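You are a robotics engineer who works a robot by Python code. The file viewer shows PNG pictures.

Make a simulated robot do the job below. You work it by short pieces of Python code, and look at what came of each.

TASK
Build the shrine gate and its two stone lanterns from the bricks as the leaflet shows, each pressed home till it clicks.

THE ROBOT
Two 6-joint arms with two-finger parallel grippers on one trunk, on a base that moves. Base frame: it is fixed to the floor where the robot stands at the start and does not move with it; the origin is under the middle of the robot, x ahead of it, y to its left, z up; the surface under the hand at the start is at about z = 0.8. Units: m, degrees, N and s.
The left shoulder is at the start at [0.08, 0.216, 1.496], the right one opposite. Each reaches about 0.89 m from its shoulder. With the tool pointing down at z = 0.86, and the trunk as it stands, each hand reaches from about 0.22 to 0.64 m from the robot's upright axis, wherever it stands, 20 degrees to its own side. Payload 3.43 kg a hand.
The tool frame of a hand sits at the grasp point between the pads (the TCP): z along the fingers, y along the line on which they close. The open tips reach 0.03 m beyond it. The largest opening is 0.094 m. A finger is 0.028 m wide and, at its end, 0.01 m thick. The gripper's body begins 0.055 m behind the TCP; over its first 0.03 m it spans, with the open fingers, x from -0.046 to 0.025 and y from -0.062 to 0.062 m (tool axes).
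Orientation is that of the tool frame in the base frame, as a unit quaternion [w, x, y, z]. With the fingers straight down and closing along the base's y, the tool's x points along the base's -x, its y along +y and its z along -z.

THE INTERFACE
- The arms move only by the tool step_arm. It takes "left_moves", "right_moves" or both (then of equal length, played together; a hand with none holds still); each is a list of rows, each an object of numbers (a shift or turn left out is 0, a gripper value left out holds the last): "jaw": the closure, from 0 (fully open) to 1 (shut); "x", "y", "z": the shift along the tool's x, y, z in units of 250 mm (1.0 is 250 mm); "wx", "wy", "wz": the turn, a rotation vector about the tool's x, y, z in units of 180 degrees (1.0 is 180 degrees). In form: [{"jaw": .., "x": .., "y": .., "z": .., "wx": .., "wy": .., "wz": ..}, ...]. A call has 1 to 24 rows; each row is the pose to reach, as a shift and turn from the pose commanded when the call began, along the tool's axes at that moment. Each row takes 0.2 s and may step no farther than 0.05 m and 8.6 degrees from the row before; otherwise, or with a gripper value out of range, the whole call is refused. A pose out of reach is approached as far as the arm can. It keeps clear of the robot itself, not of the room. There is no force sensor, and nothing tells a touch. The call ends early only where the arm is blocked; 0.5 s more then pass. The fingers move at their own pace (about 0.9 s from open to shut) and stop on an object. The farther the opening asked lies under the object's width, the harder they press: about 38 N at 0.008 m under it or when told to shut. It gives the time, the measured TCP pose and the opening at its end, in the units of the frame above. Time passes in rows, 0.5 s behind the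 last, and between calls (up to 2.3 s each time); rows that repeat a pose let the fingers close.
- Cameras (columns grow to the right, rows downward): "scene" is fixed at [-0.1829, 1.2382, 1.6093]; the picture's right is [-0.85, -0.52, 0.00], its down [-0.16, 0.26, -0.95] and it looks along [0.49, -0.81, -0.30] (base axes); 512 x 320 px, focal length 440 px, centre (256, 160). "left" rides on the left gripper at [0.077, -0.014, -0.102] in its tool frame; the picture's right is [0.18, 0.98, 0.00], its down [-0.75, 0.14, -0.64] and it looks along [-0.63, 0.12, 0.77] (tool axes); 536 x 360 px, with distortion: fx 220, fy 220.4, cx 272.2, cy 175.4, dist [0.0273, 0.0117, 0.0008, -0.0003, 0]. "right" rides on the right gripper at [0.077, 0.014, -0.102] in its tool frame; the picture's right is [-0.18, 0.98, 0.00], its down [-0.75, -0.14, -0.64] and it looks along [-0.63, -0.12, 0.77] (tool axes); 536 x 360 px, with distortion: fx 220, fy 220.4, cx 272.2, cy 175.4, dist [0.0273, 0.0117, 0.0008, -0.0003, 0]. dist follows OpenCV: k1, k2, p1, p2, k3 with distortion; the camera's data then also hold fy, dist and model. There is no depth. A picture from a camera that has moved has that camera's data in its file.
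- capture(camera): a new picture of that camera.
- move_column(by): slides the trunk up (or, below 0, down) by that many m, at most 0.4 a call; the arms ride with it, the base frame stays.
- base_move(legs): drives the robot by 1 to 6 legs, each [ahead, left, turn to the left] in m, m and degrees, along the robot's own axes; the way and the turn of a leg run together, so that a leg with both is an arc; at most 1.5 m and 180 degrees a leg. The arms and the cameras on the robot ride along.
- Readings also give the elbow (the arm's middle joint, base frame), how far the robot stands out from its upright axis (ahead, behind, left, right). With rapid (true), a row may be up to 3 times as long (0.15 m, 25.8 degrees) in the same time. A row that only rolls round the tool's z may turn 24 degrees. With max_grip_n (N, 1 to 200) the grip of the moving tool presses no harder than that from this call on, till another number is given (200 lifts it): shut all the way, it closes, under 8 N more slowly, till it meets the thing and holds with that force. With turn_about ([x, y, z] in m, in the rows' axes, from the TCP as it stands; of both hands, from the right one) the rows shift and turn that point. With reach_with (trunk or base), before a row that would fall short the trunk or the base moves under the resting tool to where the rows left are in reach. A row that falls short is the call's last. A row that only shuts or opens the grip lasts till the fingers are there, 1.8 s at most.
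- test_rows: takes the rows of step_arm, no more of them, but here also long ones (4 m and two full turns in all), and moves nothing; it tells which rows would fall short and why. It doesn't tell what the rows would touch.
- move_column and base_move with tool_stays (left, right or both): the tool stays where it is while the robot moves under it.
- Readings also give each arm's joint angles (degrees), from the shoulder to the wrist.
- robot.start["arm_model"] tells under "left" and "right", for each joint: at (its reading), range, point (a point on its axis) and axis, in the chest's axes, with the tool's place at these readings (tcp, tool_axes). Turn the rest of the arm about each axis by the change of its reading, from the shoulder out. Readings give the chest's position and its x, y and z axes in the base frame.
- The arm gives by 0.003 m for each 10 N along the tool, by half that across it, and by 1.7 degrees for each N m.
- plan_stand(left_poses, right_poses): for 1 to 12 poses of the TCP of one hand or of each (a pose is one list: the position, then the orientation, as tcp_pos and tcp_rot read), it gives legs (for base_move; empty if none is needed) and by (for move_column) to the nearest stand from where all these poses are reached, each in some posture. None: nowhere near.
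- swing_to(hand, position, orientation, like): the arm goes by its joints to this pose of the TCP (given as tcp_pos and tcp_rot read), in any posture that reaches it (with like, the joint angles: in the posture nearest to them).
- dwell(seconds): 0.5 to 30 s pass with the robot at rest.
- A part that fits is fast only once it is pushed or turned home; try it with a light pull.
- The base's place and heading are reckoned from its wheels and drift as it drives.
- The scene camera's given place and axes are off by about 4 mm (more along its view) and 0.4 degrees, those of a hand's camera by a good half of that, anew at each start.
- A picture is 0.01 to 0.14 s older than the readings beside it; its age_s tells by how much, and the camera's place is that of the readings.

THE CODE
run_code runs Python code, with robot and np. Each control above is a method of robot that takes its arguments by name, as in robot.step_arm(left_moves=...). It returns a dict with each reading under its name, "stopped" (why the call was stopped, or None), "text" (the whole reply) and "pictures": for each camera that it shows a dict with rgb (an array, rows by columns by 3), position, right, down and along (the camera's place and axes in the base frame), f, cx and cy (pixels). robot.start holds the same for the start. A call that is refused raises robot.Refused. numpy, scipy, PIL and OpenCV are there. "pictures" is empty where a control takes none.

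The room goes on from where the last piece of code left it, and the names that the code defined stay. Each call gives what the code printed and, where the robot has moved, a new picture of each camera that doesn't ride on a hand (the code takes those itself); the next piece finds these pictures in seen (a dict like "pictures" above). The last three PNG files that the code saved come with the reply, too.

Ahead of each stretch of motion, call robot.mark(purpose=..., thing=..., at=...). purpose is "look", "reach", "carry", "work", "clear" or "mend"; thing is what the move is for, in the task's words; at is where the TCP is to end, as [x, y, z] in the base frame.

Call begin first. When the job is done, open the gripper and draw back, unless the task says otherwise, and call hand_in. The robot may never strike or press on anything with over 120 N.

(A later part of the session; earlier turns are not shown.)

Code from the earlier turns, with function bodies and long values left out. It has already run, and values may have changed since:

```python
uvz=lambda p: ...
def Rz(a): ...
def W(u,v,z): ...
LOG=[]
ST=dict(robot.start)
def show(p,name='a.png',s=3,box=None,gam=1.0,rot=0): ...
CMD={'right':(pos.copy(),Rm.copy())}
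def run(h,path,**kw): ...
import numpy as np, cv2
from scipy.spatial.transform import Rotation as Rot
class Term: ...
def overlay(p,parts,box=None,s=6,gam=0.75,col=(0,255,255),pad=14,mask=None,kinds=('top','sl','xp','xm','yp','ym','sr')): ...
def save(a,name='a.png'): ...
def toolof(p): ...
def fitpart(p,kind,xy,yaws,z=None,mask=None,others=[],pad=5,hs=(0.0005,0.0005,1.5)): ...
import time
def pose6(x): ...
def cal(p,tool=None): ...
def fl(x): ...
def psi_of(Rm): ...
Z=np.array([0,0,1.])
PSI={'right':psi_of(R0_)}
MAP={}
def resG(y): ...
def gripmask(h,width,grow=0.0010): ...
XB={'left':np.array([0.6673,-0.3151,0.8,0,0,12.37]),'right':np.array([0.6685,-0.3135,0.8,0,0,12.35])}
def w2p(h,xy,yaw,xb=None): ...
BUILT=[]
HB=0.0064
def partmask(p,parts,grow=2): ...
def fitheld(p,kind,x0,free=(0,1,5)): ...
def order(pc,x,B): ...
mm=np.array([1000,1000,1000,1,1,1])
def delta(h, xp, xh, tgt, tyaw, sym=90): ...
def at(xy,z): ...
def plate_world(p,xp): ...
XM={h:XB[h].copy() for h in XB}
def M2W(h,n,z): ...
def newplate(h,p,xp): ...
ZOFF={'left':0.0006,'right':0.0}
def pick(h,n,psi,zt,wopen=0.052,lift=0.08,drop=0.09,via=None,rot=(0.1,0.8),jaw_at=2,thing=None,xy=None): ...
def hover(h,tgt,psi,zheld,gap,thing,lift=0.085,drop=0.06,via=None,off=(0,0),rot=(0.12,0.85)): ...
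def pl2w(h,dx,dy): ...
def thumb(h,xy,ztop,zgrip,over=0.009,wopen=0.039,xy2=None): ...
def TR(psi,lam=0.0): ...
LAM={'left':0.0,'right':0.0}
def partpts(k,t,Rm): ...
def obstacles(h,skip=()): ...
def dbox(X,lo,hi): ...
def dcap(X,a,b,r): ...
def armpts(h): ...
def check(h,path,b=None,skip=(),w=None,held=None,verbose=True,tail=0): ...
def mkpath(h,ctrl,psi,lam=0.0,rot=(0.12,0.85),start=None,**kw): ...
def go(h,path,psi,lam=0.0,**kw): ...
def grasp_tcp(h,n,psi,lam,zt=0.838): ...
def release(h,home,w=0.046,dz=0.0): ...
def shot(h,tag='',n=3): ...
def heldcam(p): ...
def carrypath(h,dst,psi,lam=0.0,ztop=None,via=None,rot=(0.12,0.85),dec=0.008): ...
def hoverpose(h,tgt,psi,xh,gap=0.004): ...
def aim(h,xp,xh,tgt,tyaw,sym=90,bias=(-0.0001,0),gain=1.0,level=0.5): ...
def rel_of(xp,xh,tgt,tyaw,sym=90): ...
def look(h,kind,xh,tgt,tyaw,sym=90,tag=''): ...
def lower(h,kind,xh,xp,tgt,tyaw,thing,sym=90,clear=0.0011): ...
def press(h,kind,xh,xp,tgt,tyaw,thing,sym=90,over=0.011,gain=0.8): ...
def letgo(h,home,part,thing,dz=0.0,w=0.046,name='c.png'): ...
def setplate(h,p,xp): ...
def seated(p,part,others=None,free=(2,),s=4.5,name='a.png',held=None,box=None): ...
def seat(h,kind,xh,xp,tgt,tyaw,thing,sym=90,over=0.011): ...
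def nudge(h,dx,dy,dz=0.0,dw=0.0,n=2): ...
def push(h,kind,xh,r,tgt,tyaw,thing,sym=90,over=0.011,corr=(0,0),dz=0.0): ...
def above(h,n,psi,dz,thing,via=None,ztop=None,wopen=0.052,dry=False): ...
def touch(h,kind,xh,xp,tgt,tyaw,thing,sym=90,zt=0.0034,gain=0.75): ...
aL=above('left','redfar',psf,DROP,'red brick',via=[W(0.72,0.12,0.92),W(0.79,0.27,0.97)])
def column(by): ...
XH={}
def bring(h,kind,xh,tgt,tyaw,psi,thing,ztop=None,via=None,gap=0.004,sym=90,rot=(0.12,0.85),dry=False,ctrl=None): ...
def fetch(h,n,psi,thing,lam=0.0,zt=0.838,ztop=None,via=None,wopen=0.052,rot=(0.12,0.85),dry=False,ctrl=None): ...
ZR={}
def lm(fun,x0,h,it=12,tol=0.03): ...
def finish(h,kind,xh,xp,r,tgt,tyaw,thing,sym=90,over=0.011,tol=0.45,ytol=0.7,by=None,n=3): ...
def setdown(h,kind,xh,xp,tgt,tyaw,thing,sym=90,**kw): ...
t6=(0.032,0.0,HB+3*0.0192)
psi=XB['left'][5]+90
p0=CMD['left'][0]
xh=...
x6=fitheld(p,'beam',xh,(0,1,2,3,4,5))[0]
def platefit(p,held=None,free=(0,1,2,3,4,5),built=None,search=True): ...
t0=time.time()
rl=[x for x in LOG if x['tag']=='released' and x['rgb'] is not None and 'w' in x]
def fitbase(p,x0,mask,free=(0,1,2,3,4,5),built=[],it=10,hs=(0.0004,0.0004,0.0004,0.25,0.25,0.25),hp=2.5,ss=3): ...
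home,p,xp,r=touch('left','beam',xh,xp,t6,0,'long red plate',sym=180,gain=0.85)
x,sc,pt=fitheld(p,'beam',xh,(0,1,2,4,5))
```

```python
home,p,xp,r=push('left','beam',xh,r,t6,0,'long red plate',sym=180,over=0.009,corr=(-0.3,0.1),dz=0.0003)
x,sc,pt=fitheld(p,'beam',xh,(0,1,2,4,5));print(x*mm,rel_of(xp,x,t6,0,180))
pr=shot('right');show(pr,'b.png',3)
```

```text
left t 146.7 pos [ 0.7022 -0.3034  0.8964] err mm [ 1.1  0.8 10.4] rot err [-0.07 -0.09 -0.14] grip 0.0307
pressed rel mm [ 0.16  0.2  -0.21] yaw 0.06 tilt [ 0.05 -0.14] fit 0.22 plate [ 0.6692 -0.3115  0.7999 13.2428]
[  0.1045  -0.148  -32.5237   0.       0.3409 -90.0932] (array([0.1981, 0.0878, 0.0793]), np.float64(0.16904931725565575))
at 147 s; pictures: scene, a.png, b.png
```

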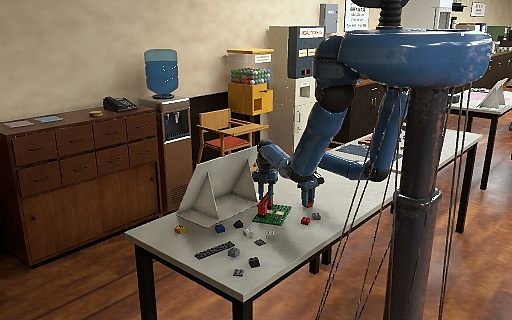

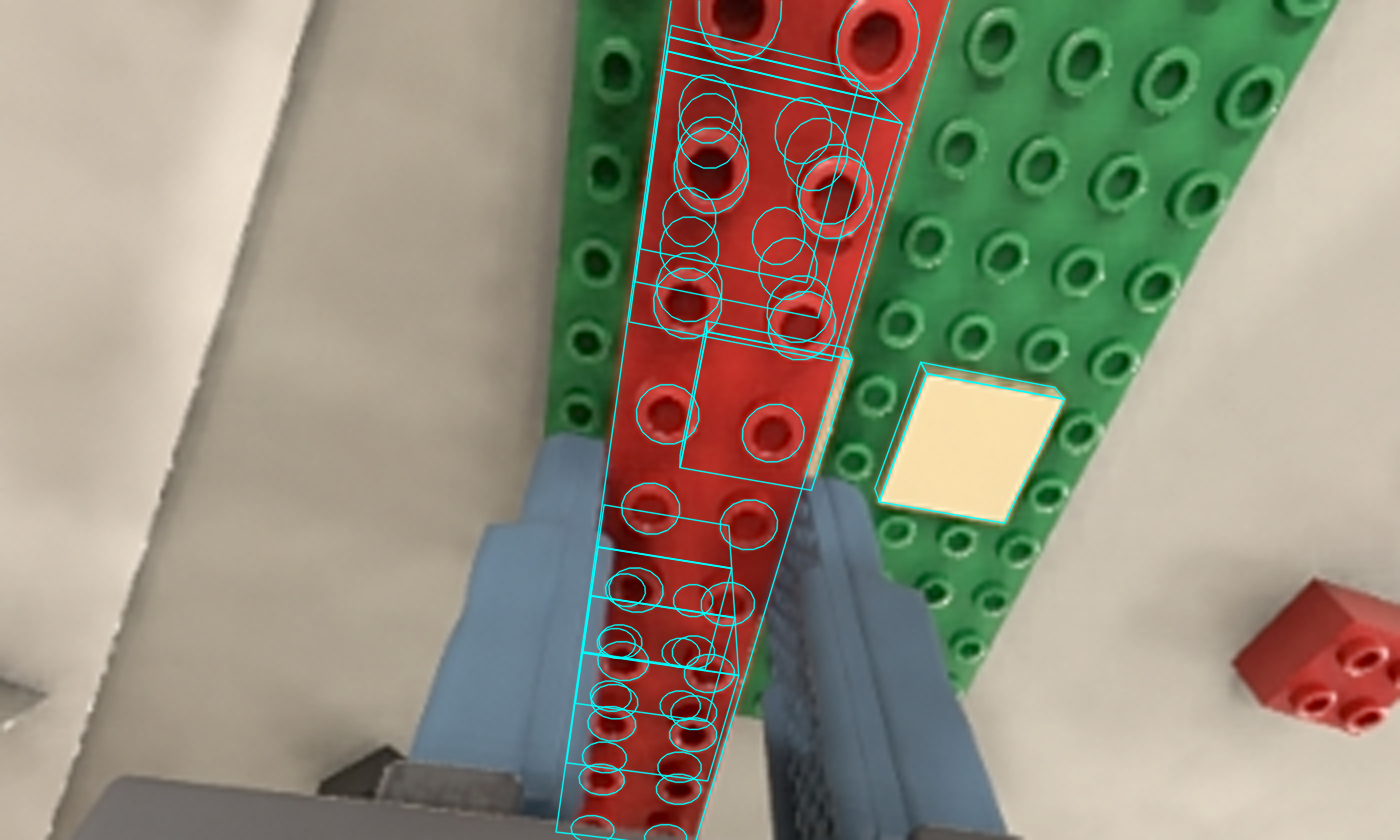

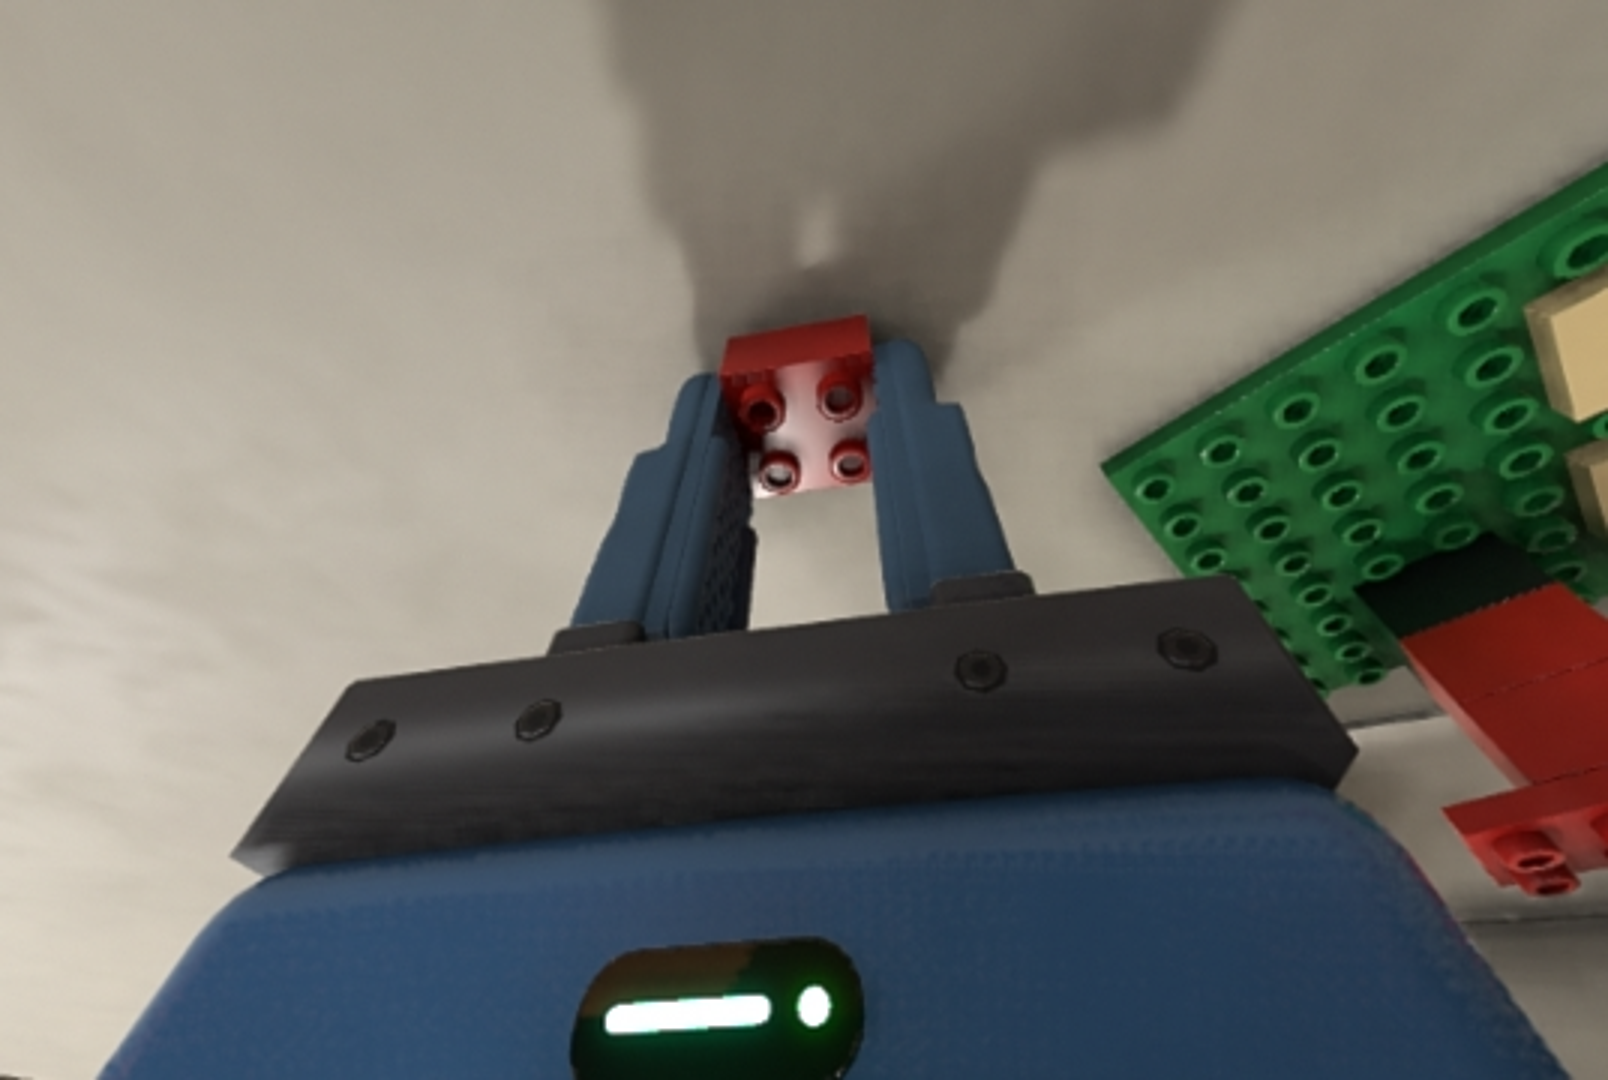

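```python
beam1=('beam',np.array(t6),np.eye(3))
letgo('left',home,beam1,'long red plate',dz=-0.0008)
q=cal(aL);c=M2W('left','yellow',0.8);x,sc,pt=fitpart(q,'brick',c[:2],[MAP['yellow'][2]+XM['left'][5]],z=0.8,mask=gripmask('left',aL['w']));print(x,c,sc)
MAP['yellow']=(MAP['yellow']+w2p('left',x[:2]+[0.001,0.0008],x[2],XM['left']))/2
ZOFF['left']=-0.0015
p0=CMD['left'][0];psy=MAP['yellow'][2]+XM['left'][5]-90
cy=[p0+Z*0.07,p0+Z*0.06,W(0.70,0.0,0.94),W(0.72,0.21,0.92),W(0.84,0.20,0.90)]
path=fetch('left','yellow',psy,'yellow brick',lam=18,zt=0.8385,ctrl=cy,dry=True,rot=(0.1,0.8))
for p_,R_,_ in path: print(uvz(p_).round(3),round(psi_of(R_),1))
```

```text
left t 147.8 pos [ 0.7011 -0.3048  0.8956] err mm [ 0.  -0.6  1.4] rot err [-0.07 -0.09 -0.14] grip 0.0457
seated beam height over home mm 0.06 fit 0.35 | tcp in plate [31.2  0.3 95.5] 0.25
plate [ 0.6686 -0.3121 13.3825]
[ 0.9066  0.0218 86.1346] [0.911  0.0233 0.8   ] 0.36076881014405127
rows 20 q4 min 39.0 q6 max 109.0 q7 -6.0 | near: [(('finger', 'built'), 13, 0), (('body', 'stand'), 37, 16), (('finger', 'blue'), 61, 11), (('arm', 'arm'), 74, 0), (('body', 'blue'), 75, 18)]
[ 0.743 -0.177  0.912] 103.5
[ 0.741 -0.166  0.935] 100.4
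[ 0.738 -0.143  0.943] 92.5
[ 0.735 -0.116  0.944] 84.6
[ 0.734 -0.086  0.943] 76.7
[ 0.734 -0.054  0.941] 68.7
[ 0.736 -0.021  0.938] 60.8
[0.739 0.011 0.934] 52.9
[0.745 0.043 0.93 ] 44.9
[0.753 0.073 0.926] 37.0
[0.764 0.102 0.92 ] 29.1
[0.777 0.127 0.915] 21.1
[0.794 0.15  0.908] 13.2
[0.815 0.168 0.9  ] 5.3
[0.838 0.179 0.89 ] -1.6
[0.862 0.183 0.876] -4.0
[0.878 0.181 0.86 ] -4.0
[0.883 0.18  0.845] -4.0
[0.884 0.18  0.837] -4.0
[0.884 0.18  0.837] -4.0
at 148 s; pictures: scene, c.png
```

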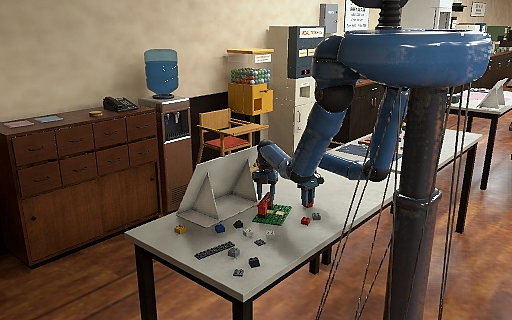

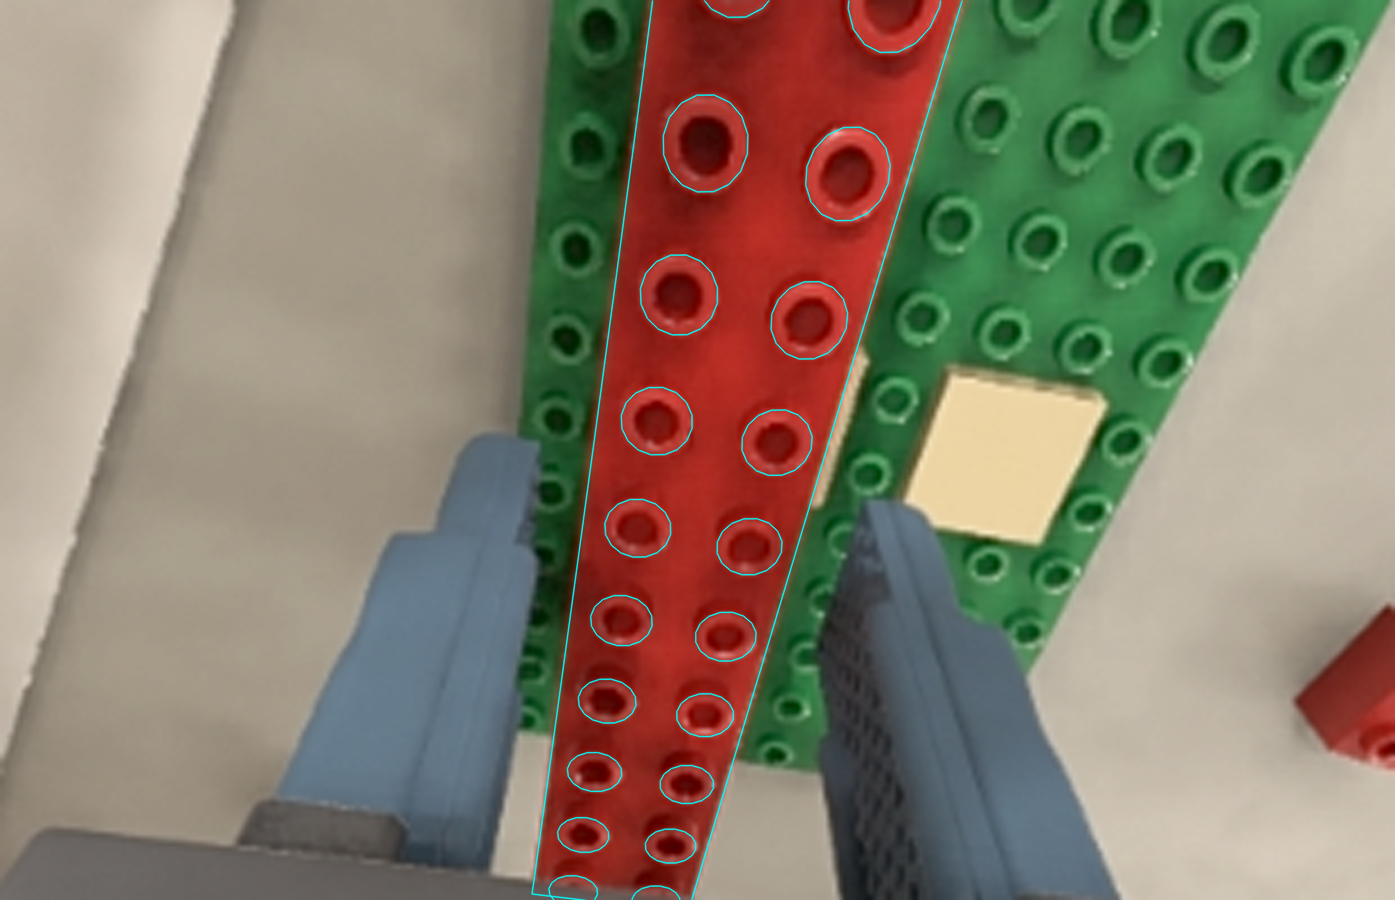

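```python
XH['left'],gL=fetch('left','yellow',psy,'yellow brick',lam=18,zt=0.8385,ctrl=cy,rot=(0.1,0.8))
Z7=HB+3*0.0192+0.0064;t7L=(0.032,0.048,Z7);t7R=(0.032,-0.048,Z7);t7M=(0.032,0,Z7)
ZOFF['right']=0.0037
p0=CMD['right'][0]
p,xp,r,xh=bring('right','brick',XH['right'],t7L,0,XB['right'][5],'red brick',ctrl=[p0+Z*0.08,W(0.66,-0.32,0.95),W(0.69,-0.17,0.965)])
```

```text
rows 20 q4 min 39.0 q6 max 109.0 q7 -6.0 | near: [(('finger', 'built'), 13, 0), (('body', 'stand'), 37, 16), (('finger', 'blue'), 61, 11), (('arm', 'arm'), 74, 0), (('body', 'blue'), 75, 18)]
left t 152.9 pos [0.9013 0.0246 0.8382] err mm [-0.3  1.1  1.2] rot err [0.03 0.04 0.15] grip 0.0301
held free [ 10.4165  -0.024  -40.3518   0.       0.      89.2716] 0.45 z by readings 38.66
rows 11 q4 min 79.0 q6 max 113.5 q7 4.0 | near: [(('held', 'built'), 28, 8), (('finger', 'built'), 37, 8), (('body', 'built'), 87, 0), (('body', 'stand'), 89, 9), (('finger', 'grey2'), 91, 0)]
right t 155.4 pos [ 0.6921 -0.2583  0.9196] err mm [ 1.3 -1.  -1.7] rot err [ 0.23  0.03 -0.12] grip 0.0307
held over plate [ -1.6879  -0.0792 -39.7713   0.       0.      -0.288 ] 0.57 before [ -1.9074   0.0924 -38.7639   0.       0.      -0.2401]
hover rel mm [ 1.92 -3.15  8.56] yaw -0.61 tilt [-0.09 -0.31] fit 0.38 plate [ 0.6683 -0.3119  0.8004 13.4968]
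at 155 s; pictures: scene, b.png, a.png
```

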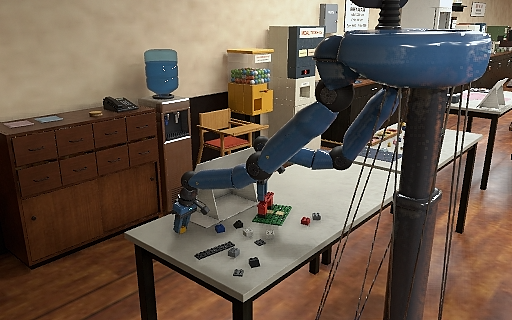

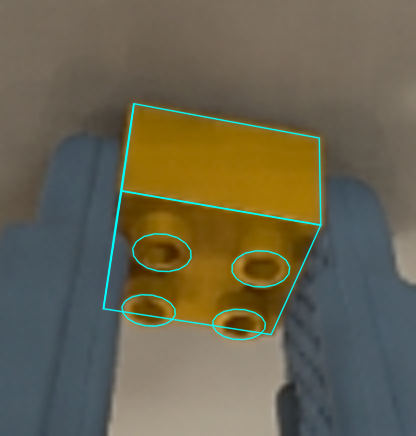

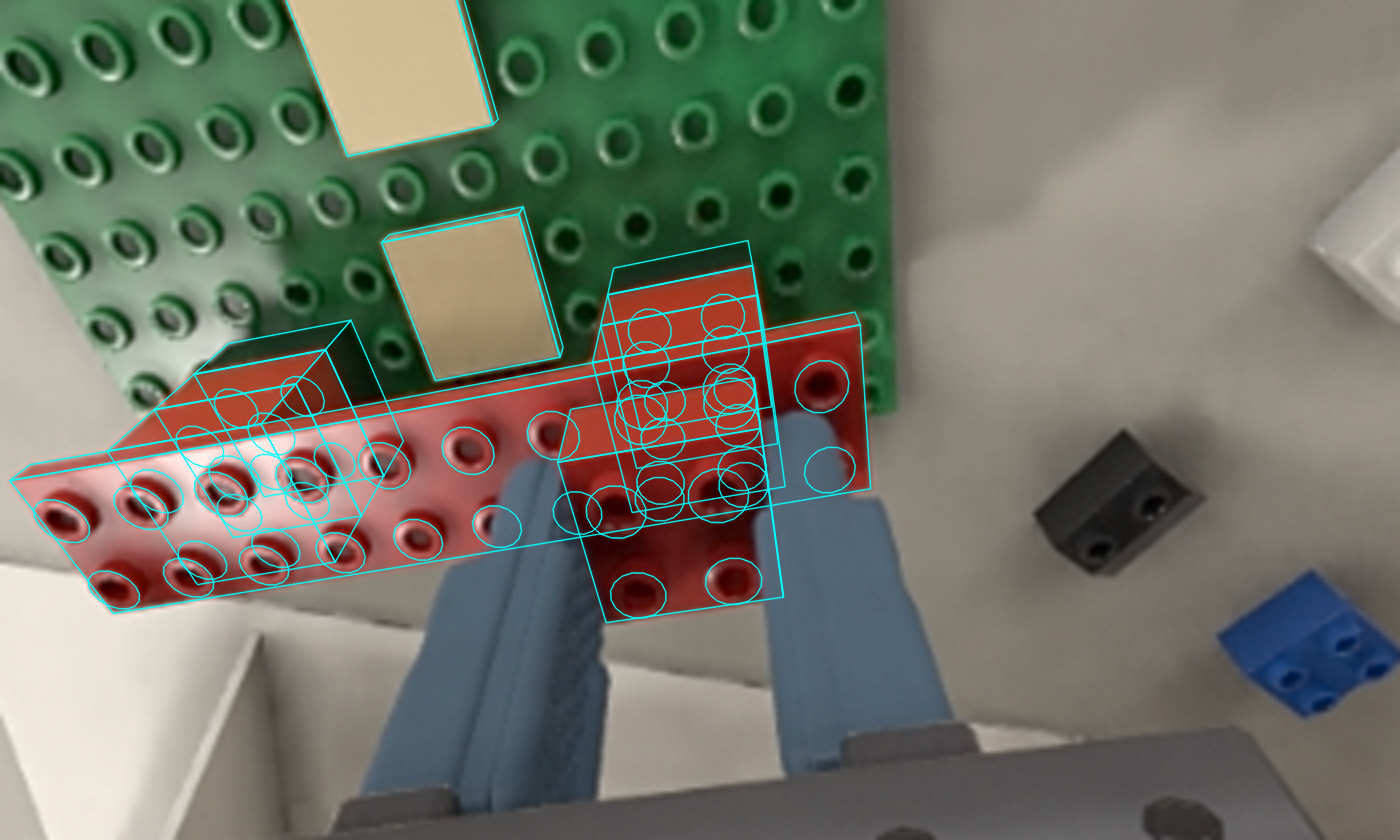

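```python
PB={'left':0.35,'right':0.02}
def finish(h,kind,xh,xp,r,tgt,tyaw,thing,sym=90,over=0.012,tol=0.42,ytol=0.7,n=3):
    by=-0.12 if h=='right' else -0.05
    tn=np.tan(np.radians(29+LAM[h])) if kind!='beam' else 0.25
    for k in range(n+1):
        bx=PB[h]+tn*float(np.clip(4.1-r[2],0,1.2))*(1 if r[2]<4.35 else 0)+(0.25 if r[2]>=4.35 else 0)
        if kind=='beam': bx=0.2
        e=r[:2]-(Rz(PSI[h]-XB[h][5])@[bx,by,0])[:2];y=rel_of(xp,xh,tgt,tyaw,sym)[1]
        print('   error',e.round(2),round(y,2))
        if np.linalg.norm(e)<tol and abs(y)<ytol: break
        if k==n: print('NOT PRESSED');return None,None,xp,r
        dz=-0.5 if r[2]>4.3 else 0.0
        nudge(h,*(-0.75*e),dz,dw=-y*0.7 if abs(y)>ytol*0.5 else 0)
        p,xp,r,pp,pc=look(h,kind,xh,tgt,tyaw,sym,'slid')
    return push(h,kind,xh,r,tgt,tyaw,thing,sym,over,corr=-0.5*e,dz=0.0003)
xh,sc,_=fitheld(p,'brick',[-0.0024,0,-0.0383,0,0,0]);xh[5]=-0.1;print(xh*mm)
home,p,xp,r=touch('right','brick',xh,xp,t7L,0,'red brick',gain=0.88)
home,p,xp,r=finish('right','brick',xh,xp,r,t7L,0,'red brick')
```

```text
[ -2.4278   0.0171 -38.3      0.       0.      -0.1   ]
  shift mm [ -1.3078   2.4619 -10.0353] turn 0.37 tilt [-0.09 -0.31]
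right t 156.4 pos [ 0.6906 -0.2557  0.912 ] err mm [ 1.1 -0.8 -2.6] rot err [ 0.21  0.14 -0.15] grip 0.0307
touch rel mm [-0.13 -0.11  3.6 ] yaw -0.01 tilt [-0.07 -0.32] fit 0.36 plate [ 0.6685 -0.3105  0.8001 13.613 ]
   error [-0.43  0.01] -0.01
right t 156.8 pos [ 0.6906 -0.2556  0.912 ] err mm [ 0.8 -0.8 -2.6] rot err [ 0.21  0.14 -0.15] grip 0.0307
slid rel mm [-0.18 -0.18  3.64] yaw -0.03 tilt [-0.09 -0.3 ] fit 0.36 plate [ 0.6686 -0.3104  0.8001 13.6289]
   error [-0.45 -0.06] -0.03
right t 157.3 pos [ 0.6906 -0.2556  0.912 ] err mm [ 0.5 -0.9 -2.6] rot err [ 0.21  0.14 -0.15] grip 0.0307
slid rel mm [-0.13 -0.11  3.62] yaw -0.02 tilt [-0.06 -0.34] fit 0.36 plate [ 0.6686 -0.3104  0.8001 13.6195]
   error [-0.42  0.  ] -0.02
right t 157.8 pos [ 0.6906 -0.2556  0.912 ] err mm [ 0.2 -1.  -2.6] rot err [ 0.21  0.14 -0.15] grip 0.0307
slid rel mm [-0.14 -0.11  3.6 ] yaw -0.02 tilt [-0.05 -0.32] fit 0.36 plate [ 0.6686 -0.3103  0.8001 13.6259]
   error [-0.43  0.01] -0.02
NOT PRESSED
at 158 s; pictures: scene
```

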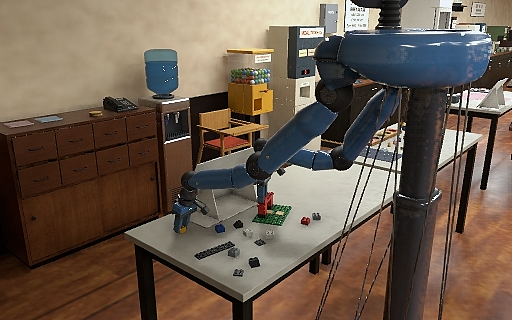

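```python
def finish(h,kind,xh,xp,r,tgt,tyaw,thing,sym=90,over=0.012,tol=0.5,ytol=0.7,n=3):
    by=-0.12 if h=='right' else -0.05
    tn=np.tan(np.radians(29+LAM[h])) if kind!='beam' else 0.25
    unused=np.zeros(2)
    for k in range(n+1):
        bx=PB[h]+tn*float(np.clip(4.0-r[2],0,1.2))*(0.8 if r[2]<4.35 else 0)+(0.2 if r[2]>=4.35 else 0)
        if kind=='beam': bx=0.2
        e=r[:2]-(Rz(PSI[h]-XB[h][5])@[bx,by,0])[:2];y=rel_of(xp,xh,tgt,tyaw,sym)[1]
        print('   error',e.round(2),round(y,2))
        if np.linalg.norm(e)<tol+0.06*k and abs(y)<ytol: break
        if k==n: print('NOT PRESSED');return None,None,xp,r
        dz=-0.5 if r[2]>4.3 else 0.0;c=-0.8*e;r0=r
        nudge(h,*c,dz,dw=-y*0.7 if abs(y)>ytol*0.5 else 0)
        p,xp,r,pp,pc=look(h,kind,xh,tgt,tyaw,sym,'slid')
        unused=unused+c if np.linalg.norm((r-r0)[:2])<0.15 else np.zeros(2)
    return push(h,kind,xh,r,tgt,tyaw,thing,sym,over,corr=-0.5*e-0.7*unused,dz=0.0003)
home,p,xp,r=push('right','brick',xh,r,t7L,0,'red brick',over=0.012,corr=(-0.55,0),dz=0.0003)
```

```text
right t 158.9 pos [ 0.6914 -0.2553  0.9088] err mm [ 1.5 -0.6 10.1] rot err [ 0.11  0.01 -0.15] grip 0.0307
pressed rel mm [-0.07 -0.06  0.11] yaw -0.02 tilt [ 0.04 -0.15] fit 0.36 plate [ 0.6699 -0.3086  0.8003 13.484 ]
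at 159 s; pictures: scene, a.png
```

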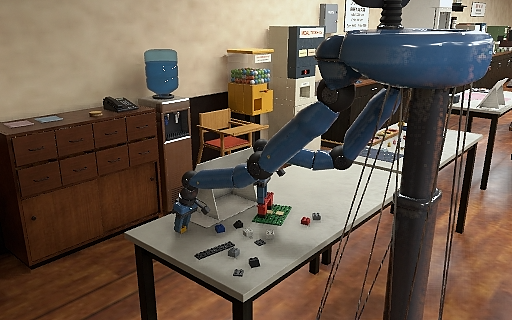

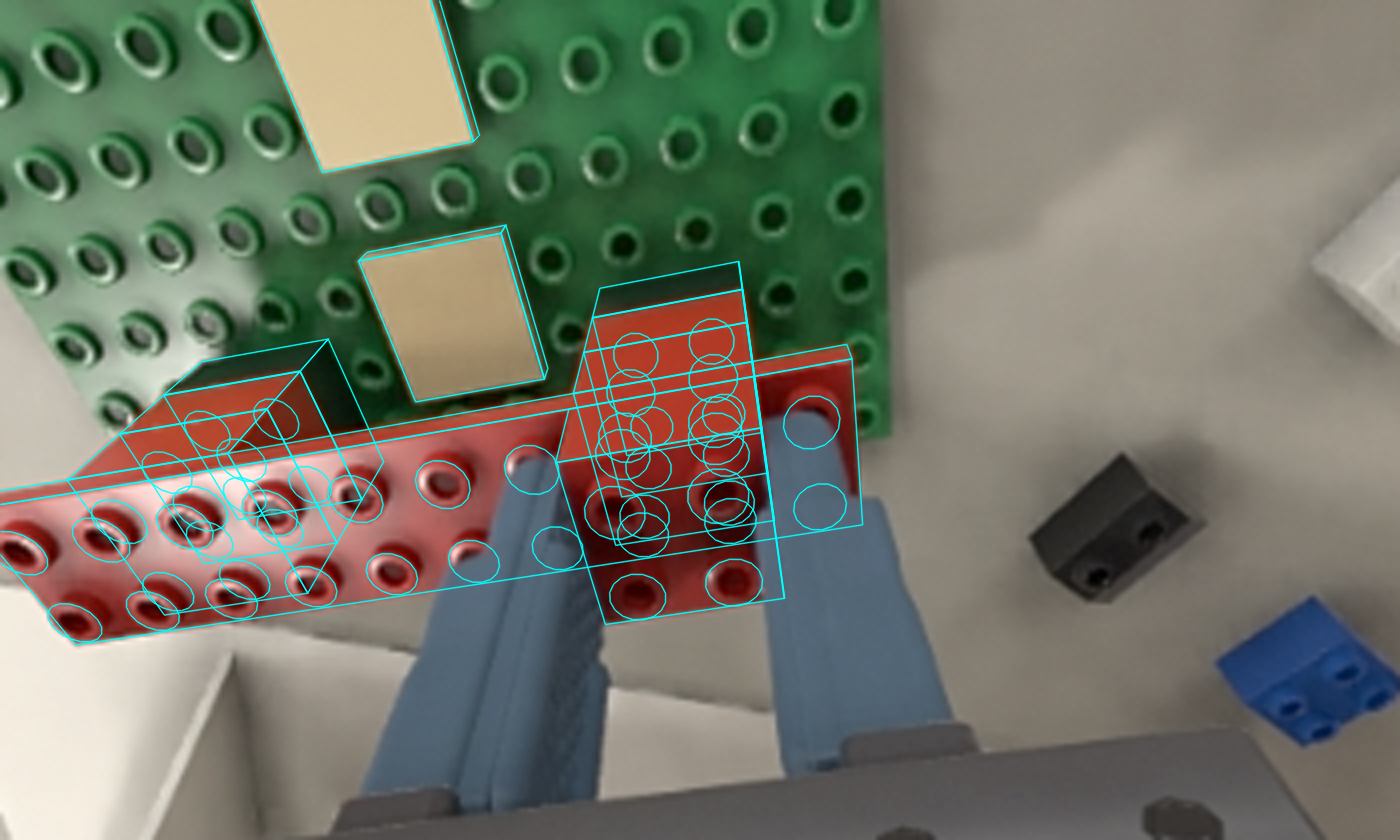

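```python
red7L=('brick',np.array(t7L),np.eye(3))
letgo('right',home,red7L,'red brick',dz=0.0)
ZOFF['right']=0.003
p0=CMD['right'][0]
XH['right'],gR=fetch('right','red2',MAP['red2'][2]+XM['right'][5],'red brick',ctrl=[p0+Z*0.06,p0+Z*0.06,W(0.62,-0.18,0.935)])
def heldguess(h,x,kind='brick',p=None):
    z=0.5*(x[2]+0.0009)+0.5*(-ZR[h]+0.0003)
    x0=x.copy();x0[0]-=np.tan(np.radians(29+LAM[h]))*(z-x[2]);x0[2]=z
    x1=fitheld(p,kind,x0)[0];x1[5]=np.round(x1[5]/90)*90+(0.08 if h=='left' else -0.1);print('held taken as',x1*mm);return x1
XH['right']=heldguess('right',XH['right'],p=gR)
p0=CMD['right'][0]
p,xp,r,xh=bring('right','brick',XH['right'],t7R,0,XB['right'][5],'red brick',ctrl=[p0+Z*0.07,W(0.60,-0.215,0.93),W(0.71,-0.225,0.96)])
```

```text
right t 160.2 pos [ 0.6912 -0.2544  0.9071] err mm [ 1.3  0.3 -3.6] rot err [ 0.11  0.01 -0.15] grip 0.0463
seated brick height over home mm 0.16 fit 0.3 | tcp in plate [ 34.7  48.5 106.5] 0.37
plate [ 0.6703 -0.3085 13.5082]
rows 11 q4 min 80.0 q6 max 111.3 q7 14.0 | near: [(('finger', 'grey2'), 7, 9), (('finger', 'built'), 10, 0), (('body', 'grey2'), 72, 9), (('body', 'built'), 87, 0), (('body', 'stand'), 91, 0)]
right t 163.6 pos [ 0.5106 -0.3051  0.8379] err mm [ 0.   0.6 -3.1] rot err [0.22 0.12 0.02] grip 0.0303
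held free [ -0.1283  -0.0902 -39.7186   0.       0.      -0.0347] 0.46 z by readings 37.79
held taken as [ -1.0383   0.0853 -38.1544   0.       0.      -0.1   ]
rows 10 q4 min 78.0 q6 max 112.5 q7 -7.0 | near: [(('finger', 'grey2'), 18, 0), (('held', 'grey2'), 25, 0), (('held', 'built'), 27, 7), (('finger', 'built'), 35, 7), (('body', 'stand'), 53, 8)]
right t 165.9 pos [ 0.7153 -0.3476  0.9169] err mm [ 1.6 -0.  -3.1] rot err [ 0.34  0.04 -0.18] grip 0.0303
held over plate [ -0.2892  -0.021  -39.4263   0.       0.       0.0553] 0.56 before [ -1.0383   0.0853 -38.1544   0.       0.      -0.1   ]
hover rel mm [ 2.91 -0.08  6.  ] yaw -0.07 tilt [-0.31 -0.07] fit 0.26 plate [ 0.6684 -0.3086  0.8002 13.4551]
at 166 s; pictures: scene, c.png, b.png, a.png
```

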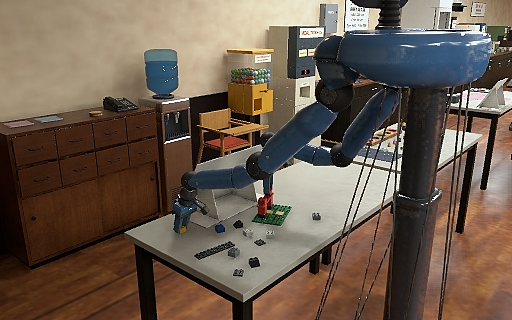

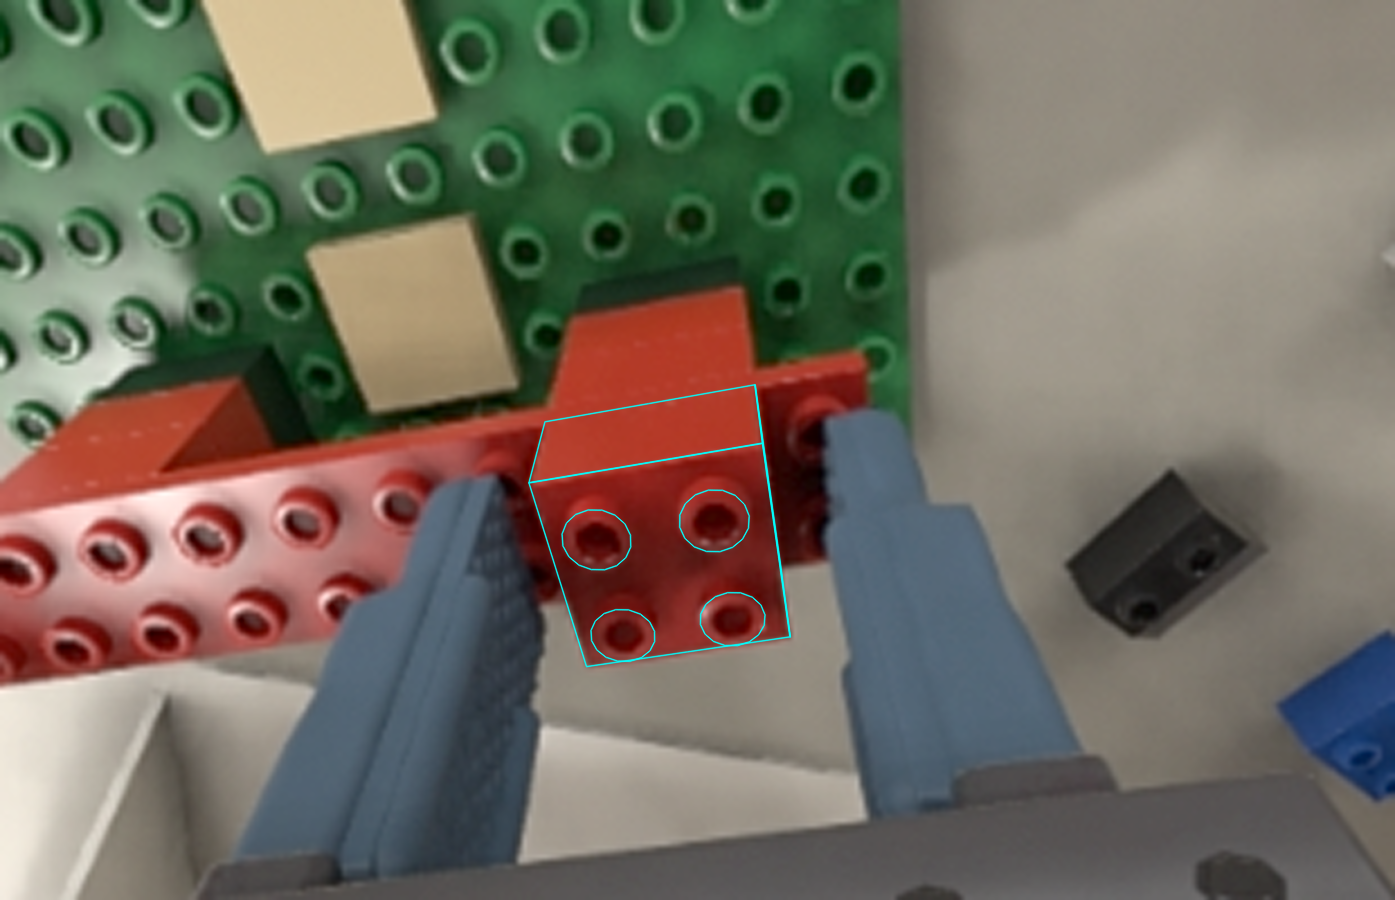

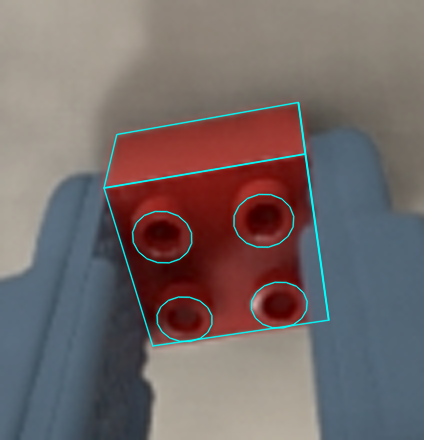

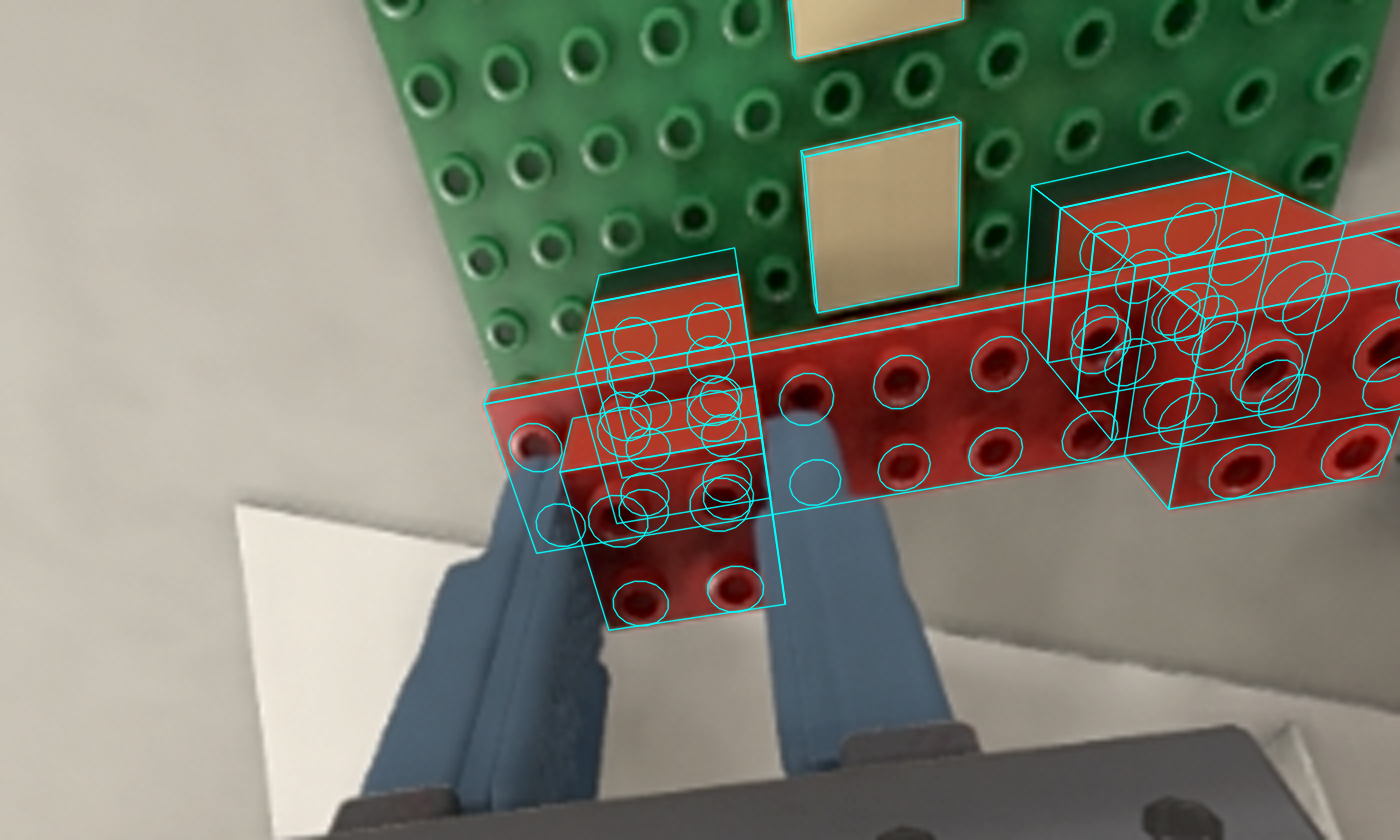

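```python
def touch(h,kind,xh,xp,tgt,tyaw,thing,sym=90,zt=0.0034,gain=0.85):
    home,ps=aim(h,xp,xh,tgt,tyaw,sym,bias=(-(PB[h] if kind!='beam' else 0.2)/1000,0.0001),gain=gain);z0=(CMD[h][0]-home)[2]
    robot.mark(purpose='carry',thing=thing,at=fl(home))
    zs=[max(z0-0.0015,0.0062),0.005,zt]
    go(h,[(home+Z*z,TR(ps,LAM[h]),None) for z in zs],ps,LAM[h])
    p,xp,r,pp,pc=look(h,kind,xh,tgt,tyaw,sym,'touch')
    return home,p,xp,r
xh=XH['right'];print(rel_of(xp,xh,t7R,0))
home,p,xp,r=setdown('right','brick',xh,xp,t7R,0,'red brick')
```

```text
(array([2.162 , 0.0174, 7.276 ]), np.float64(-0.22080100657466062))
  shift mm [-1.7462 -0.5231 -7.2766] turn 0.19 tilt [-0.31 -0.07]
right t 167.0 pos [ 0.7126 -0.349   0.9135] err mm [ 0.6 -0.9 -2.6] rot err [ 0.23  0.03 -0.03] grip 0.0303
touch rel mm [ 0.91 -0.21  4.91] yaw 0.22 tilt [-0.17 -0.04] fit 0.26 plate [ 0.6697 -0.3115  0.7999 13.4554]
   error [ 0.69 -0.09] 0.22
right t 167.5 pos [ 0.7125 -0.349   0.9135] err mm [ 1.1 -0.9 -2.1] rot err [ 0.11  0.01 -0.03] grip 0.0303
slid rel mm [ 0.88 -0.25  4.91] yaw 0.08 tilt [-0.1   0.03] fit 0.26 plate [ 0.6695 -0.3116  0.8    13.5104]
   error [ 0.66 -0.13] 0.08
right t 168.1 pos [ 0.7136 -0.3497  0.9137] err mm [ 2.7 -1.5 -1.4] rot err [ 0.11  0.01 -0.14] grip 0.0303
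slid rel mm [-0.43 -0.12  4.29] yaw 0.08 tilt [-0.22 -0.01] fit 0.26 plate [ 0.6693 -0.3097  0.7986 13.5225]
   error [-0.45 -0.  ] 0.08
right t 169.2 pos [ 0.7118 -0.3493  0.9089] err mm [ 0.7 -1.2 10.4] rot err [ 0.24 -0.09 -0.03] grip 0.0303
pressed rel mm [-0.37 -0.03  0.48] yaw 0.01 tilt [-0.14  0.17] fit 0.26 plate [ 0.6684 -0.3106  0.7999 13.4765]
at 169 s; pictures: scene, a.png
```

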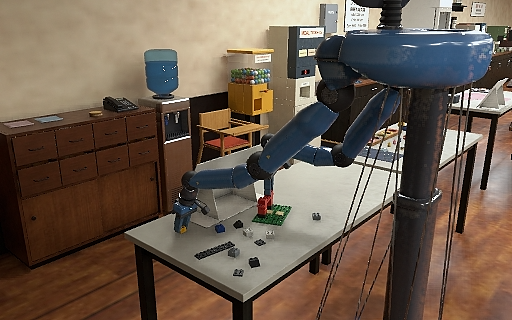

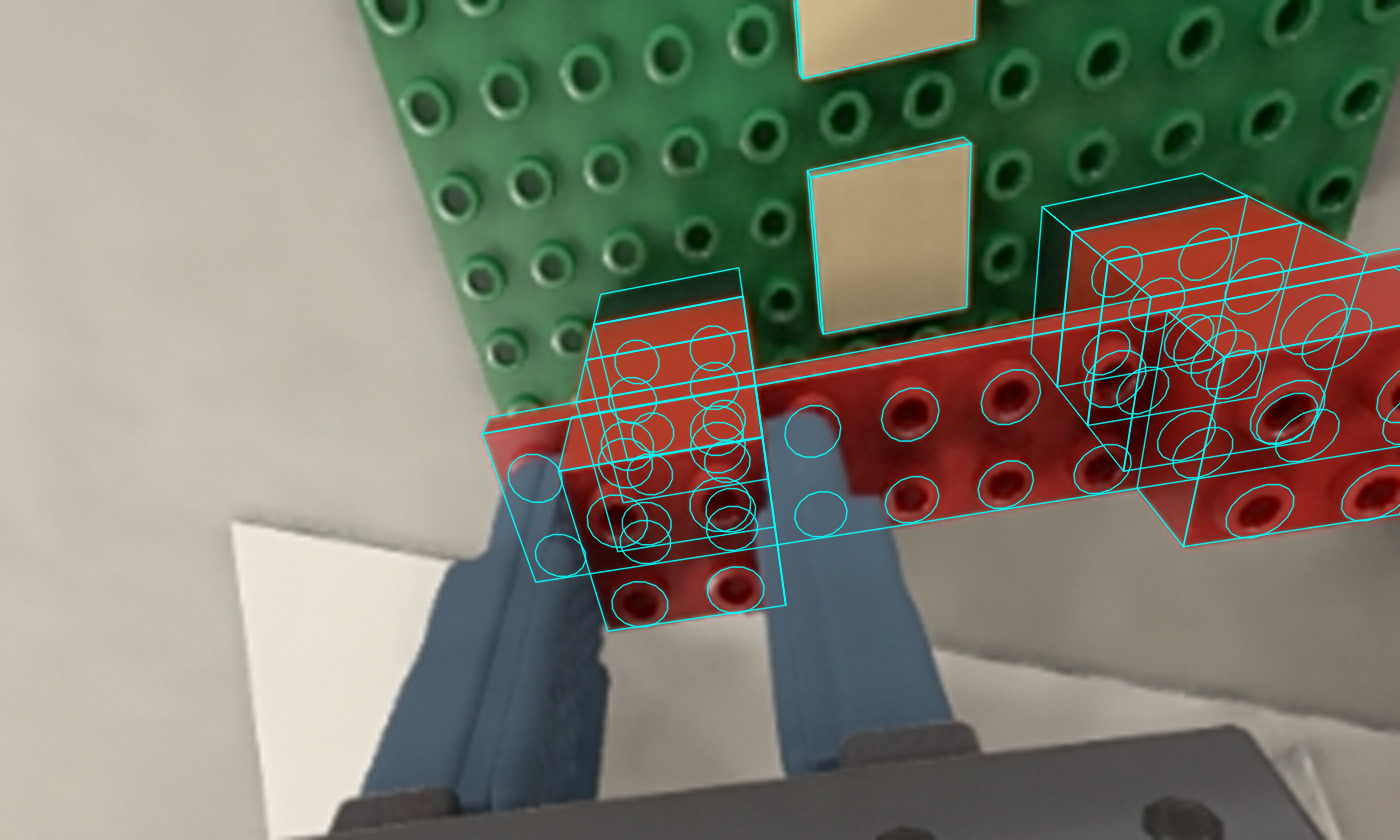

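```python
red7R=('brick',np.array(t7R),np.eye(3))
o=letgo('right',home,red7R,'red brick',dz=0.0003)
print(o)
import inspect
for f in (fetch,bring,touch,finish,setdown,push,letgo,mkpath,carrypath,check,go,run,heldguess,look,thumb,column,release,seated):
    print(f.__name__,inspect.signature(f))
print(XB,CMD,PSI,LAM)
```

```text
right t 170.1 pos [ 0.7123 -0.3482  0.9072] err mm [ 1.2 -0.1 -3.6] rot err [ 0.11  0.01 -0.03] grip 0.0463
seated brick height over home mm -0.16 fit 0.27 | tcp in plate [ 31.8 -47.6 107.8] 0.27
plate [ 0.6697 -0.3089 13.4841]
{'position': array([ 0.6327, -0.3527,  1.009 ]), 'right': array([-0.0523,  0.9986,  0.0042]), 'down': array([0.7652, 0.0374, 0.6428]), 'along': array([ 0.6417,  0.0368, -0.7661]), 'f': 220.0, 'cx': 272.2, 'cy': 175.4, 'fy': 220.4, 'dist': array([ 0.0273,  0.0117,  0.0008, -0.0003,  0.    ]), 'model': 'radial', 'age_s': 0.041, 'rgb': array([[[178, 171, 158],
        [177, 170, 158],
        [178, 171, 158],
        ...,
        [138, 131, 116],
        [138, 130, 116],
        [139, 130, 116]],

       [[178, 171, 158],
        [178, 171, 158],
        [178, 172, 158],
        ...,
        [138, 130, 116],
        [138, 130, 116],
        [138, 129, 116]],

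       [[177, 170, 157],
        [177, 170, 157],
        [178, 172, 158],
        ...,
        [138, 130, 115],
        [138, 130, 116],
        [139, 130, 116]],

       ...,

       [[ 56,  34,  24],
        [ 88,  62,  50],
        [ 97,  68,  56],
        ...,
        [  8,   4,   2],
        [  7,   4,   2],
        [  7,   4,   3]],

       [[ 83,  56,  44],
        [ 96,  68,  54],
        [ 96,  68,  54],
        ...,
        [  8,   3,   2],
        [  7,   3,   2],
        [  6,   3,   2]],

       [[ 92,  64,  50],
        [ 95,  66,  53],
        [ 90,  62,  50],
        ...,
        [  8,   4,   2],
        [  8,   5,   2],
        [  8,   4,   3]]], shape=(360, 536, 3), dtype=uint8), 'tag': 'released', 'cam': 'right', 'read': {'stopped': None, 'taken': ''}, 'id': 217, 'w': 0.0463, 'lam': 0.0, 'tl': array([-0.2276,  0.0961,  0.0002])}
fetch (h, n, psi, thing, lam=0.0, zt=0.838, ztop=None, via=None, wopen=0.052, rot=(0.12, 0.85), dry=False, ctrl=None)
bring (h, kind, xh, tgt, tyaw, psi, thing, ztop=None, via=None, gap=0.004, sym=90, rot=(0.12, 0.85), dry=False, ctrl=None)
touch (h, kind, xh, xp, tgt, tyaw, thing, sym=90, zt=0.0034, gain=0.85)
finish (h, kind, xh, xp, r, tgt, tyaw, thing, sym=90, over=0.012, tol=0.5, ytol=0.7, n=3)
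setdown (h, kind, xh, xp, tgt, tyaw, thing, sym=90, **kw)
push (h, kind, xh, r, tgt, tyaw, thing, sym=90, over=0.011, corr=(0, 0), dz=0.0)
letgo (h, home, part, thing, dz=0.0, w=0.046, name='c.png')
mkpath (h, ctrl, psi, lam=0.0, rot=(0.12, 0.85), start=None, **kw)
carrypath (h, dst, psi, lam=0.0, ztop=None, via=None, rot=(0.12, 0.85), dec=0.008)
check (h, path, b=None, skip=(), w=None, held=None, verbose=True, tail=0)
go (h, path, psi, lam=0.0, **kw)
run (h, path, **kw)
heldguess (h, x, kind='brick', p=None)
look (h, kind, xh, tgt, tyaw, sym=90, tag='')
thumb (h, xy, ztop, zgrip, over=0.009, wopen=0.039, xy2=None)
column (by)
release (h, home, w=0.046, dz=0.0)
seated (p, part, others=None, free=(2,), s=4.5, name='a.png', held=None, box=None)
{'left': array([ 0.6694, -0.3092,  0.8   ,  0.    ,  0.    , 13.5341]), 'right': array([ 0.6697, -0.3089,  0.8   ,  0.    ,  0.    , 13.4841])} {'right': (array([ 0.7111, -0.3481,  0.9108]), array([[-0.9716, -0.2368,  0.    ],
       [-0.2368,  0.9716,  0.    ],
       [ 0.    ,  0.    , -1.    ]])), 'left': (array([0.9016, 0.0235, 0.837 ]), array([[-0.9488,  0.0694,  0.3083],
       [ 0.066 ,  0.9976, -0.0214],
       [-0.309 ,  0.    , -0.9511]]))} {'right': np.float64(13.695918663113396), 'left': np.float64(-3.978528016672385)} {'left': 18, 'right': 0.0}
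at 170 s; pictures: scene, c.png
```

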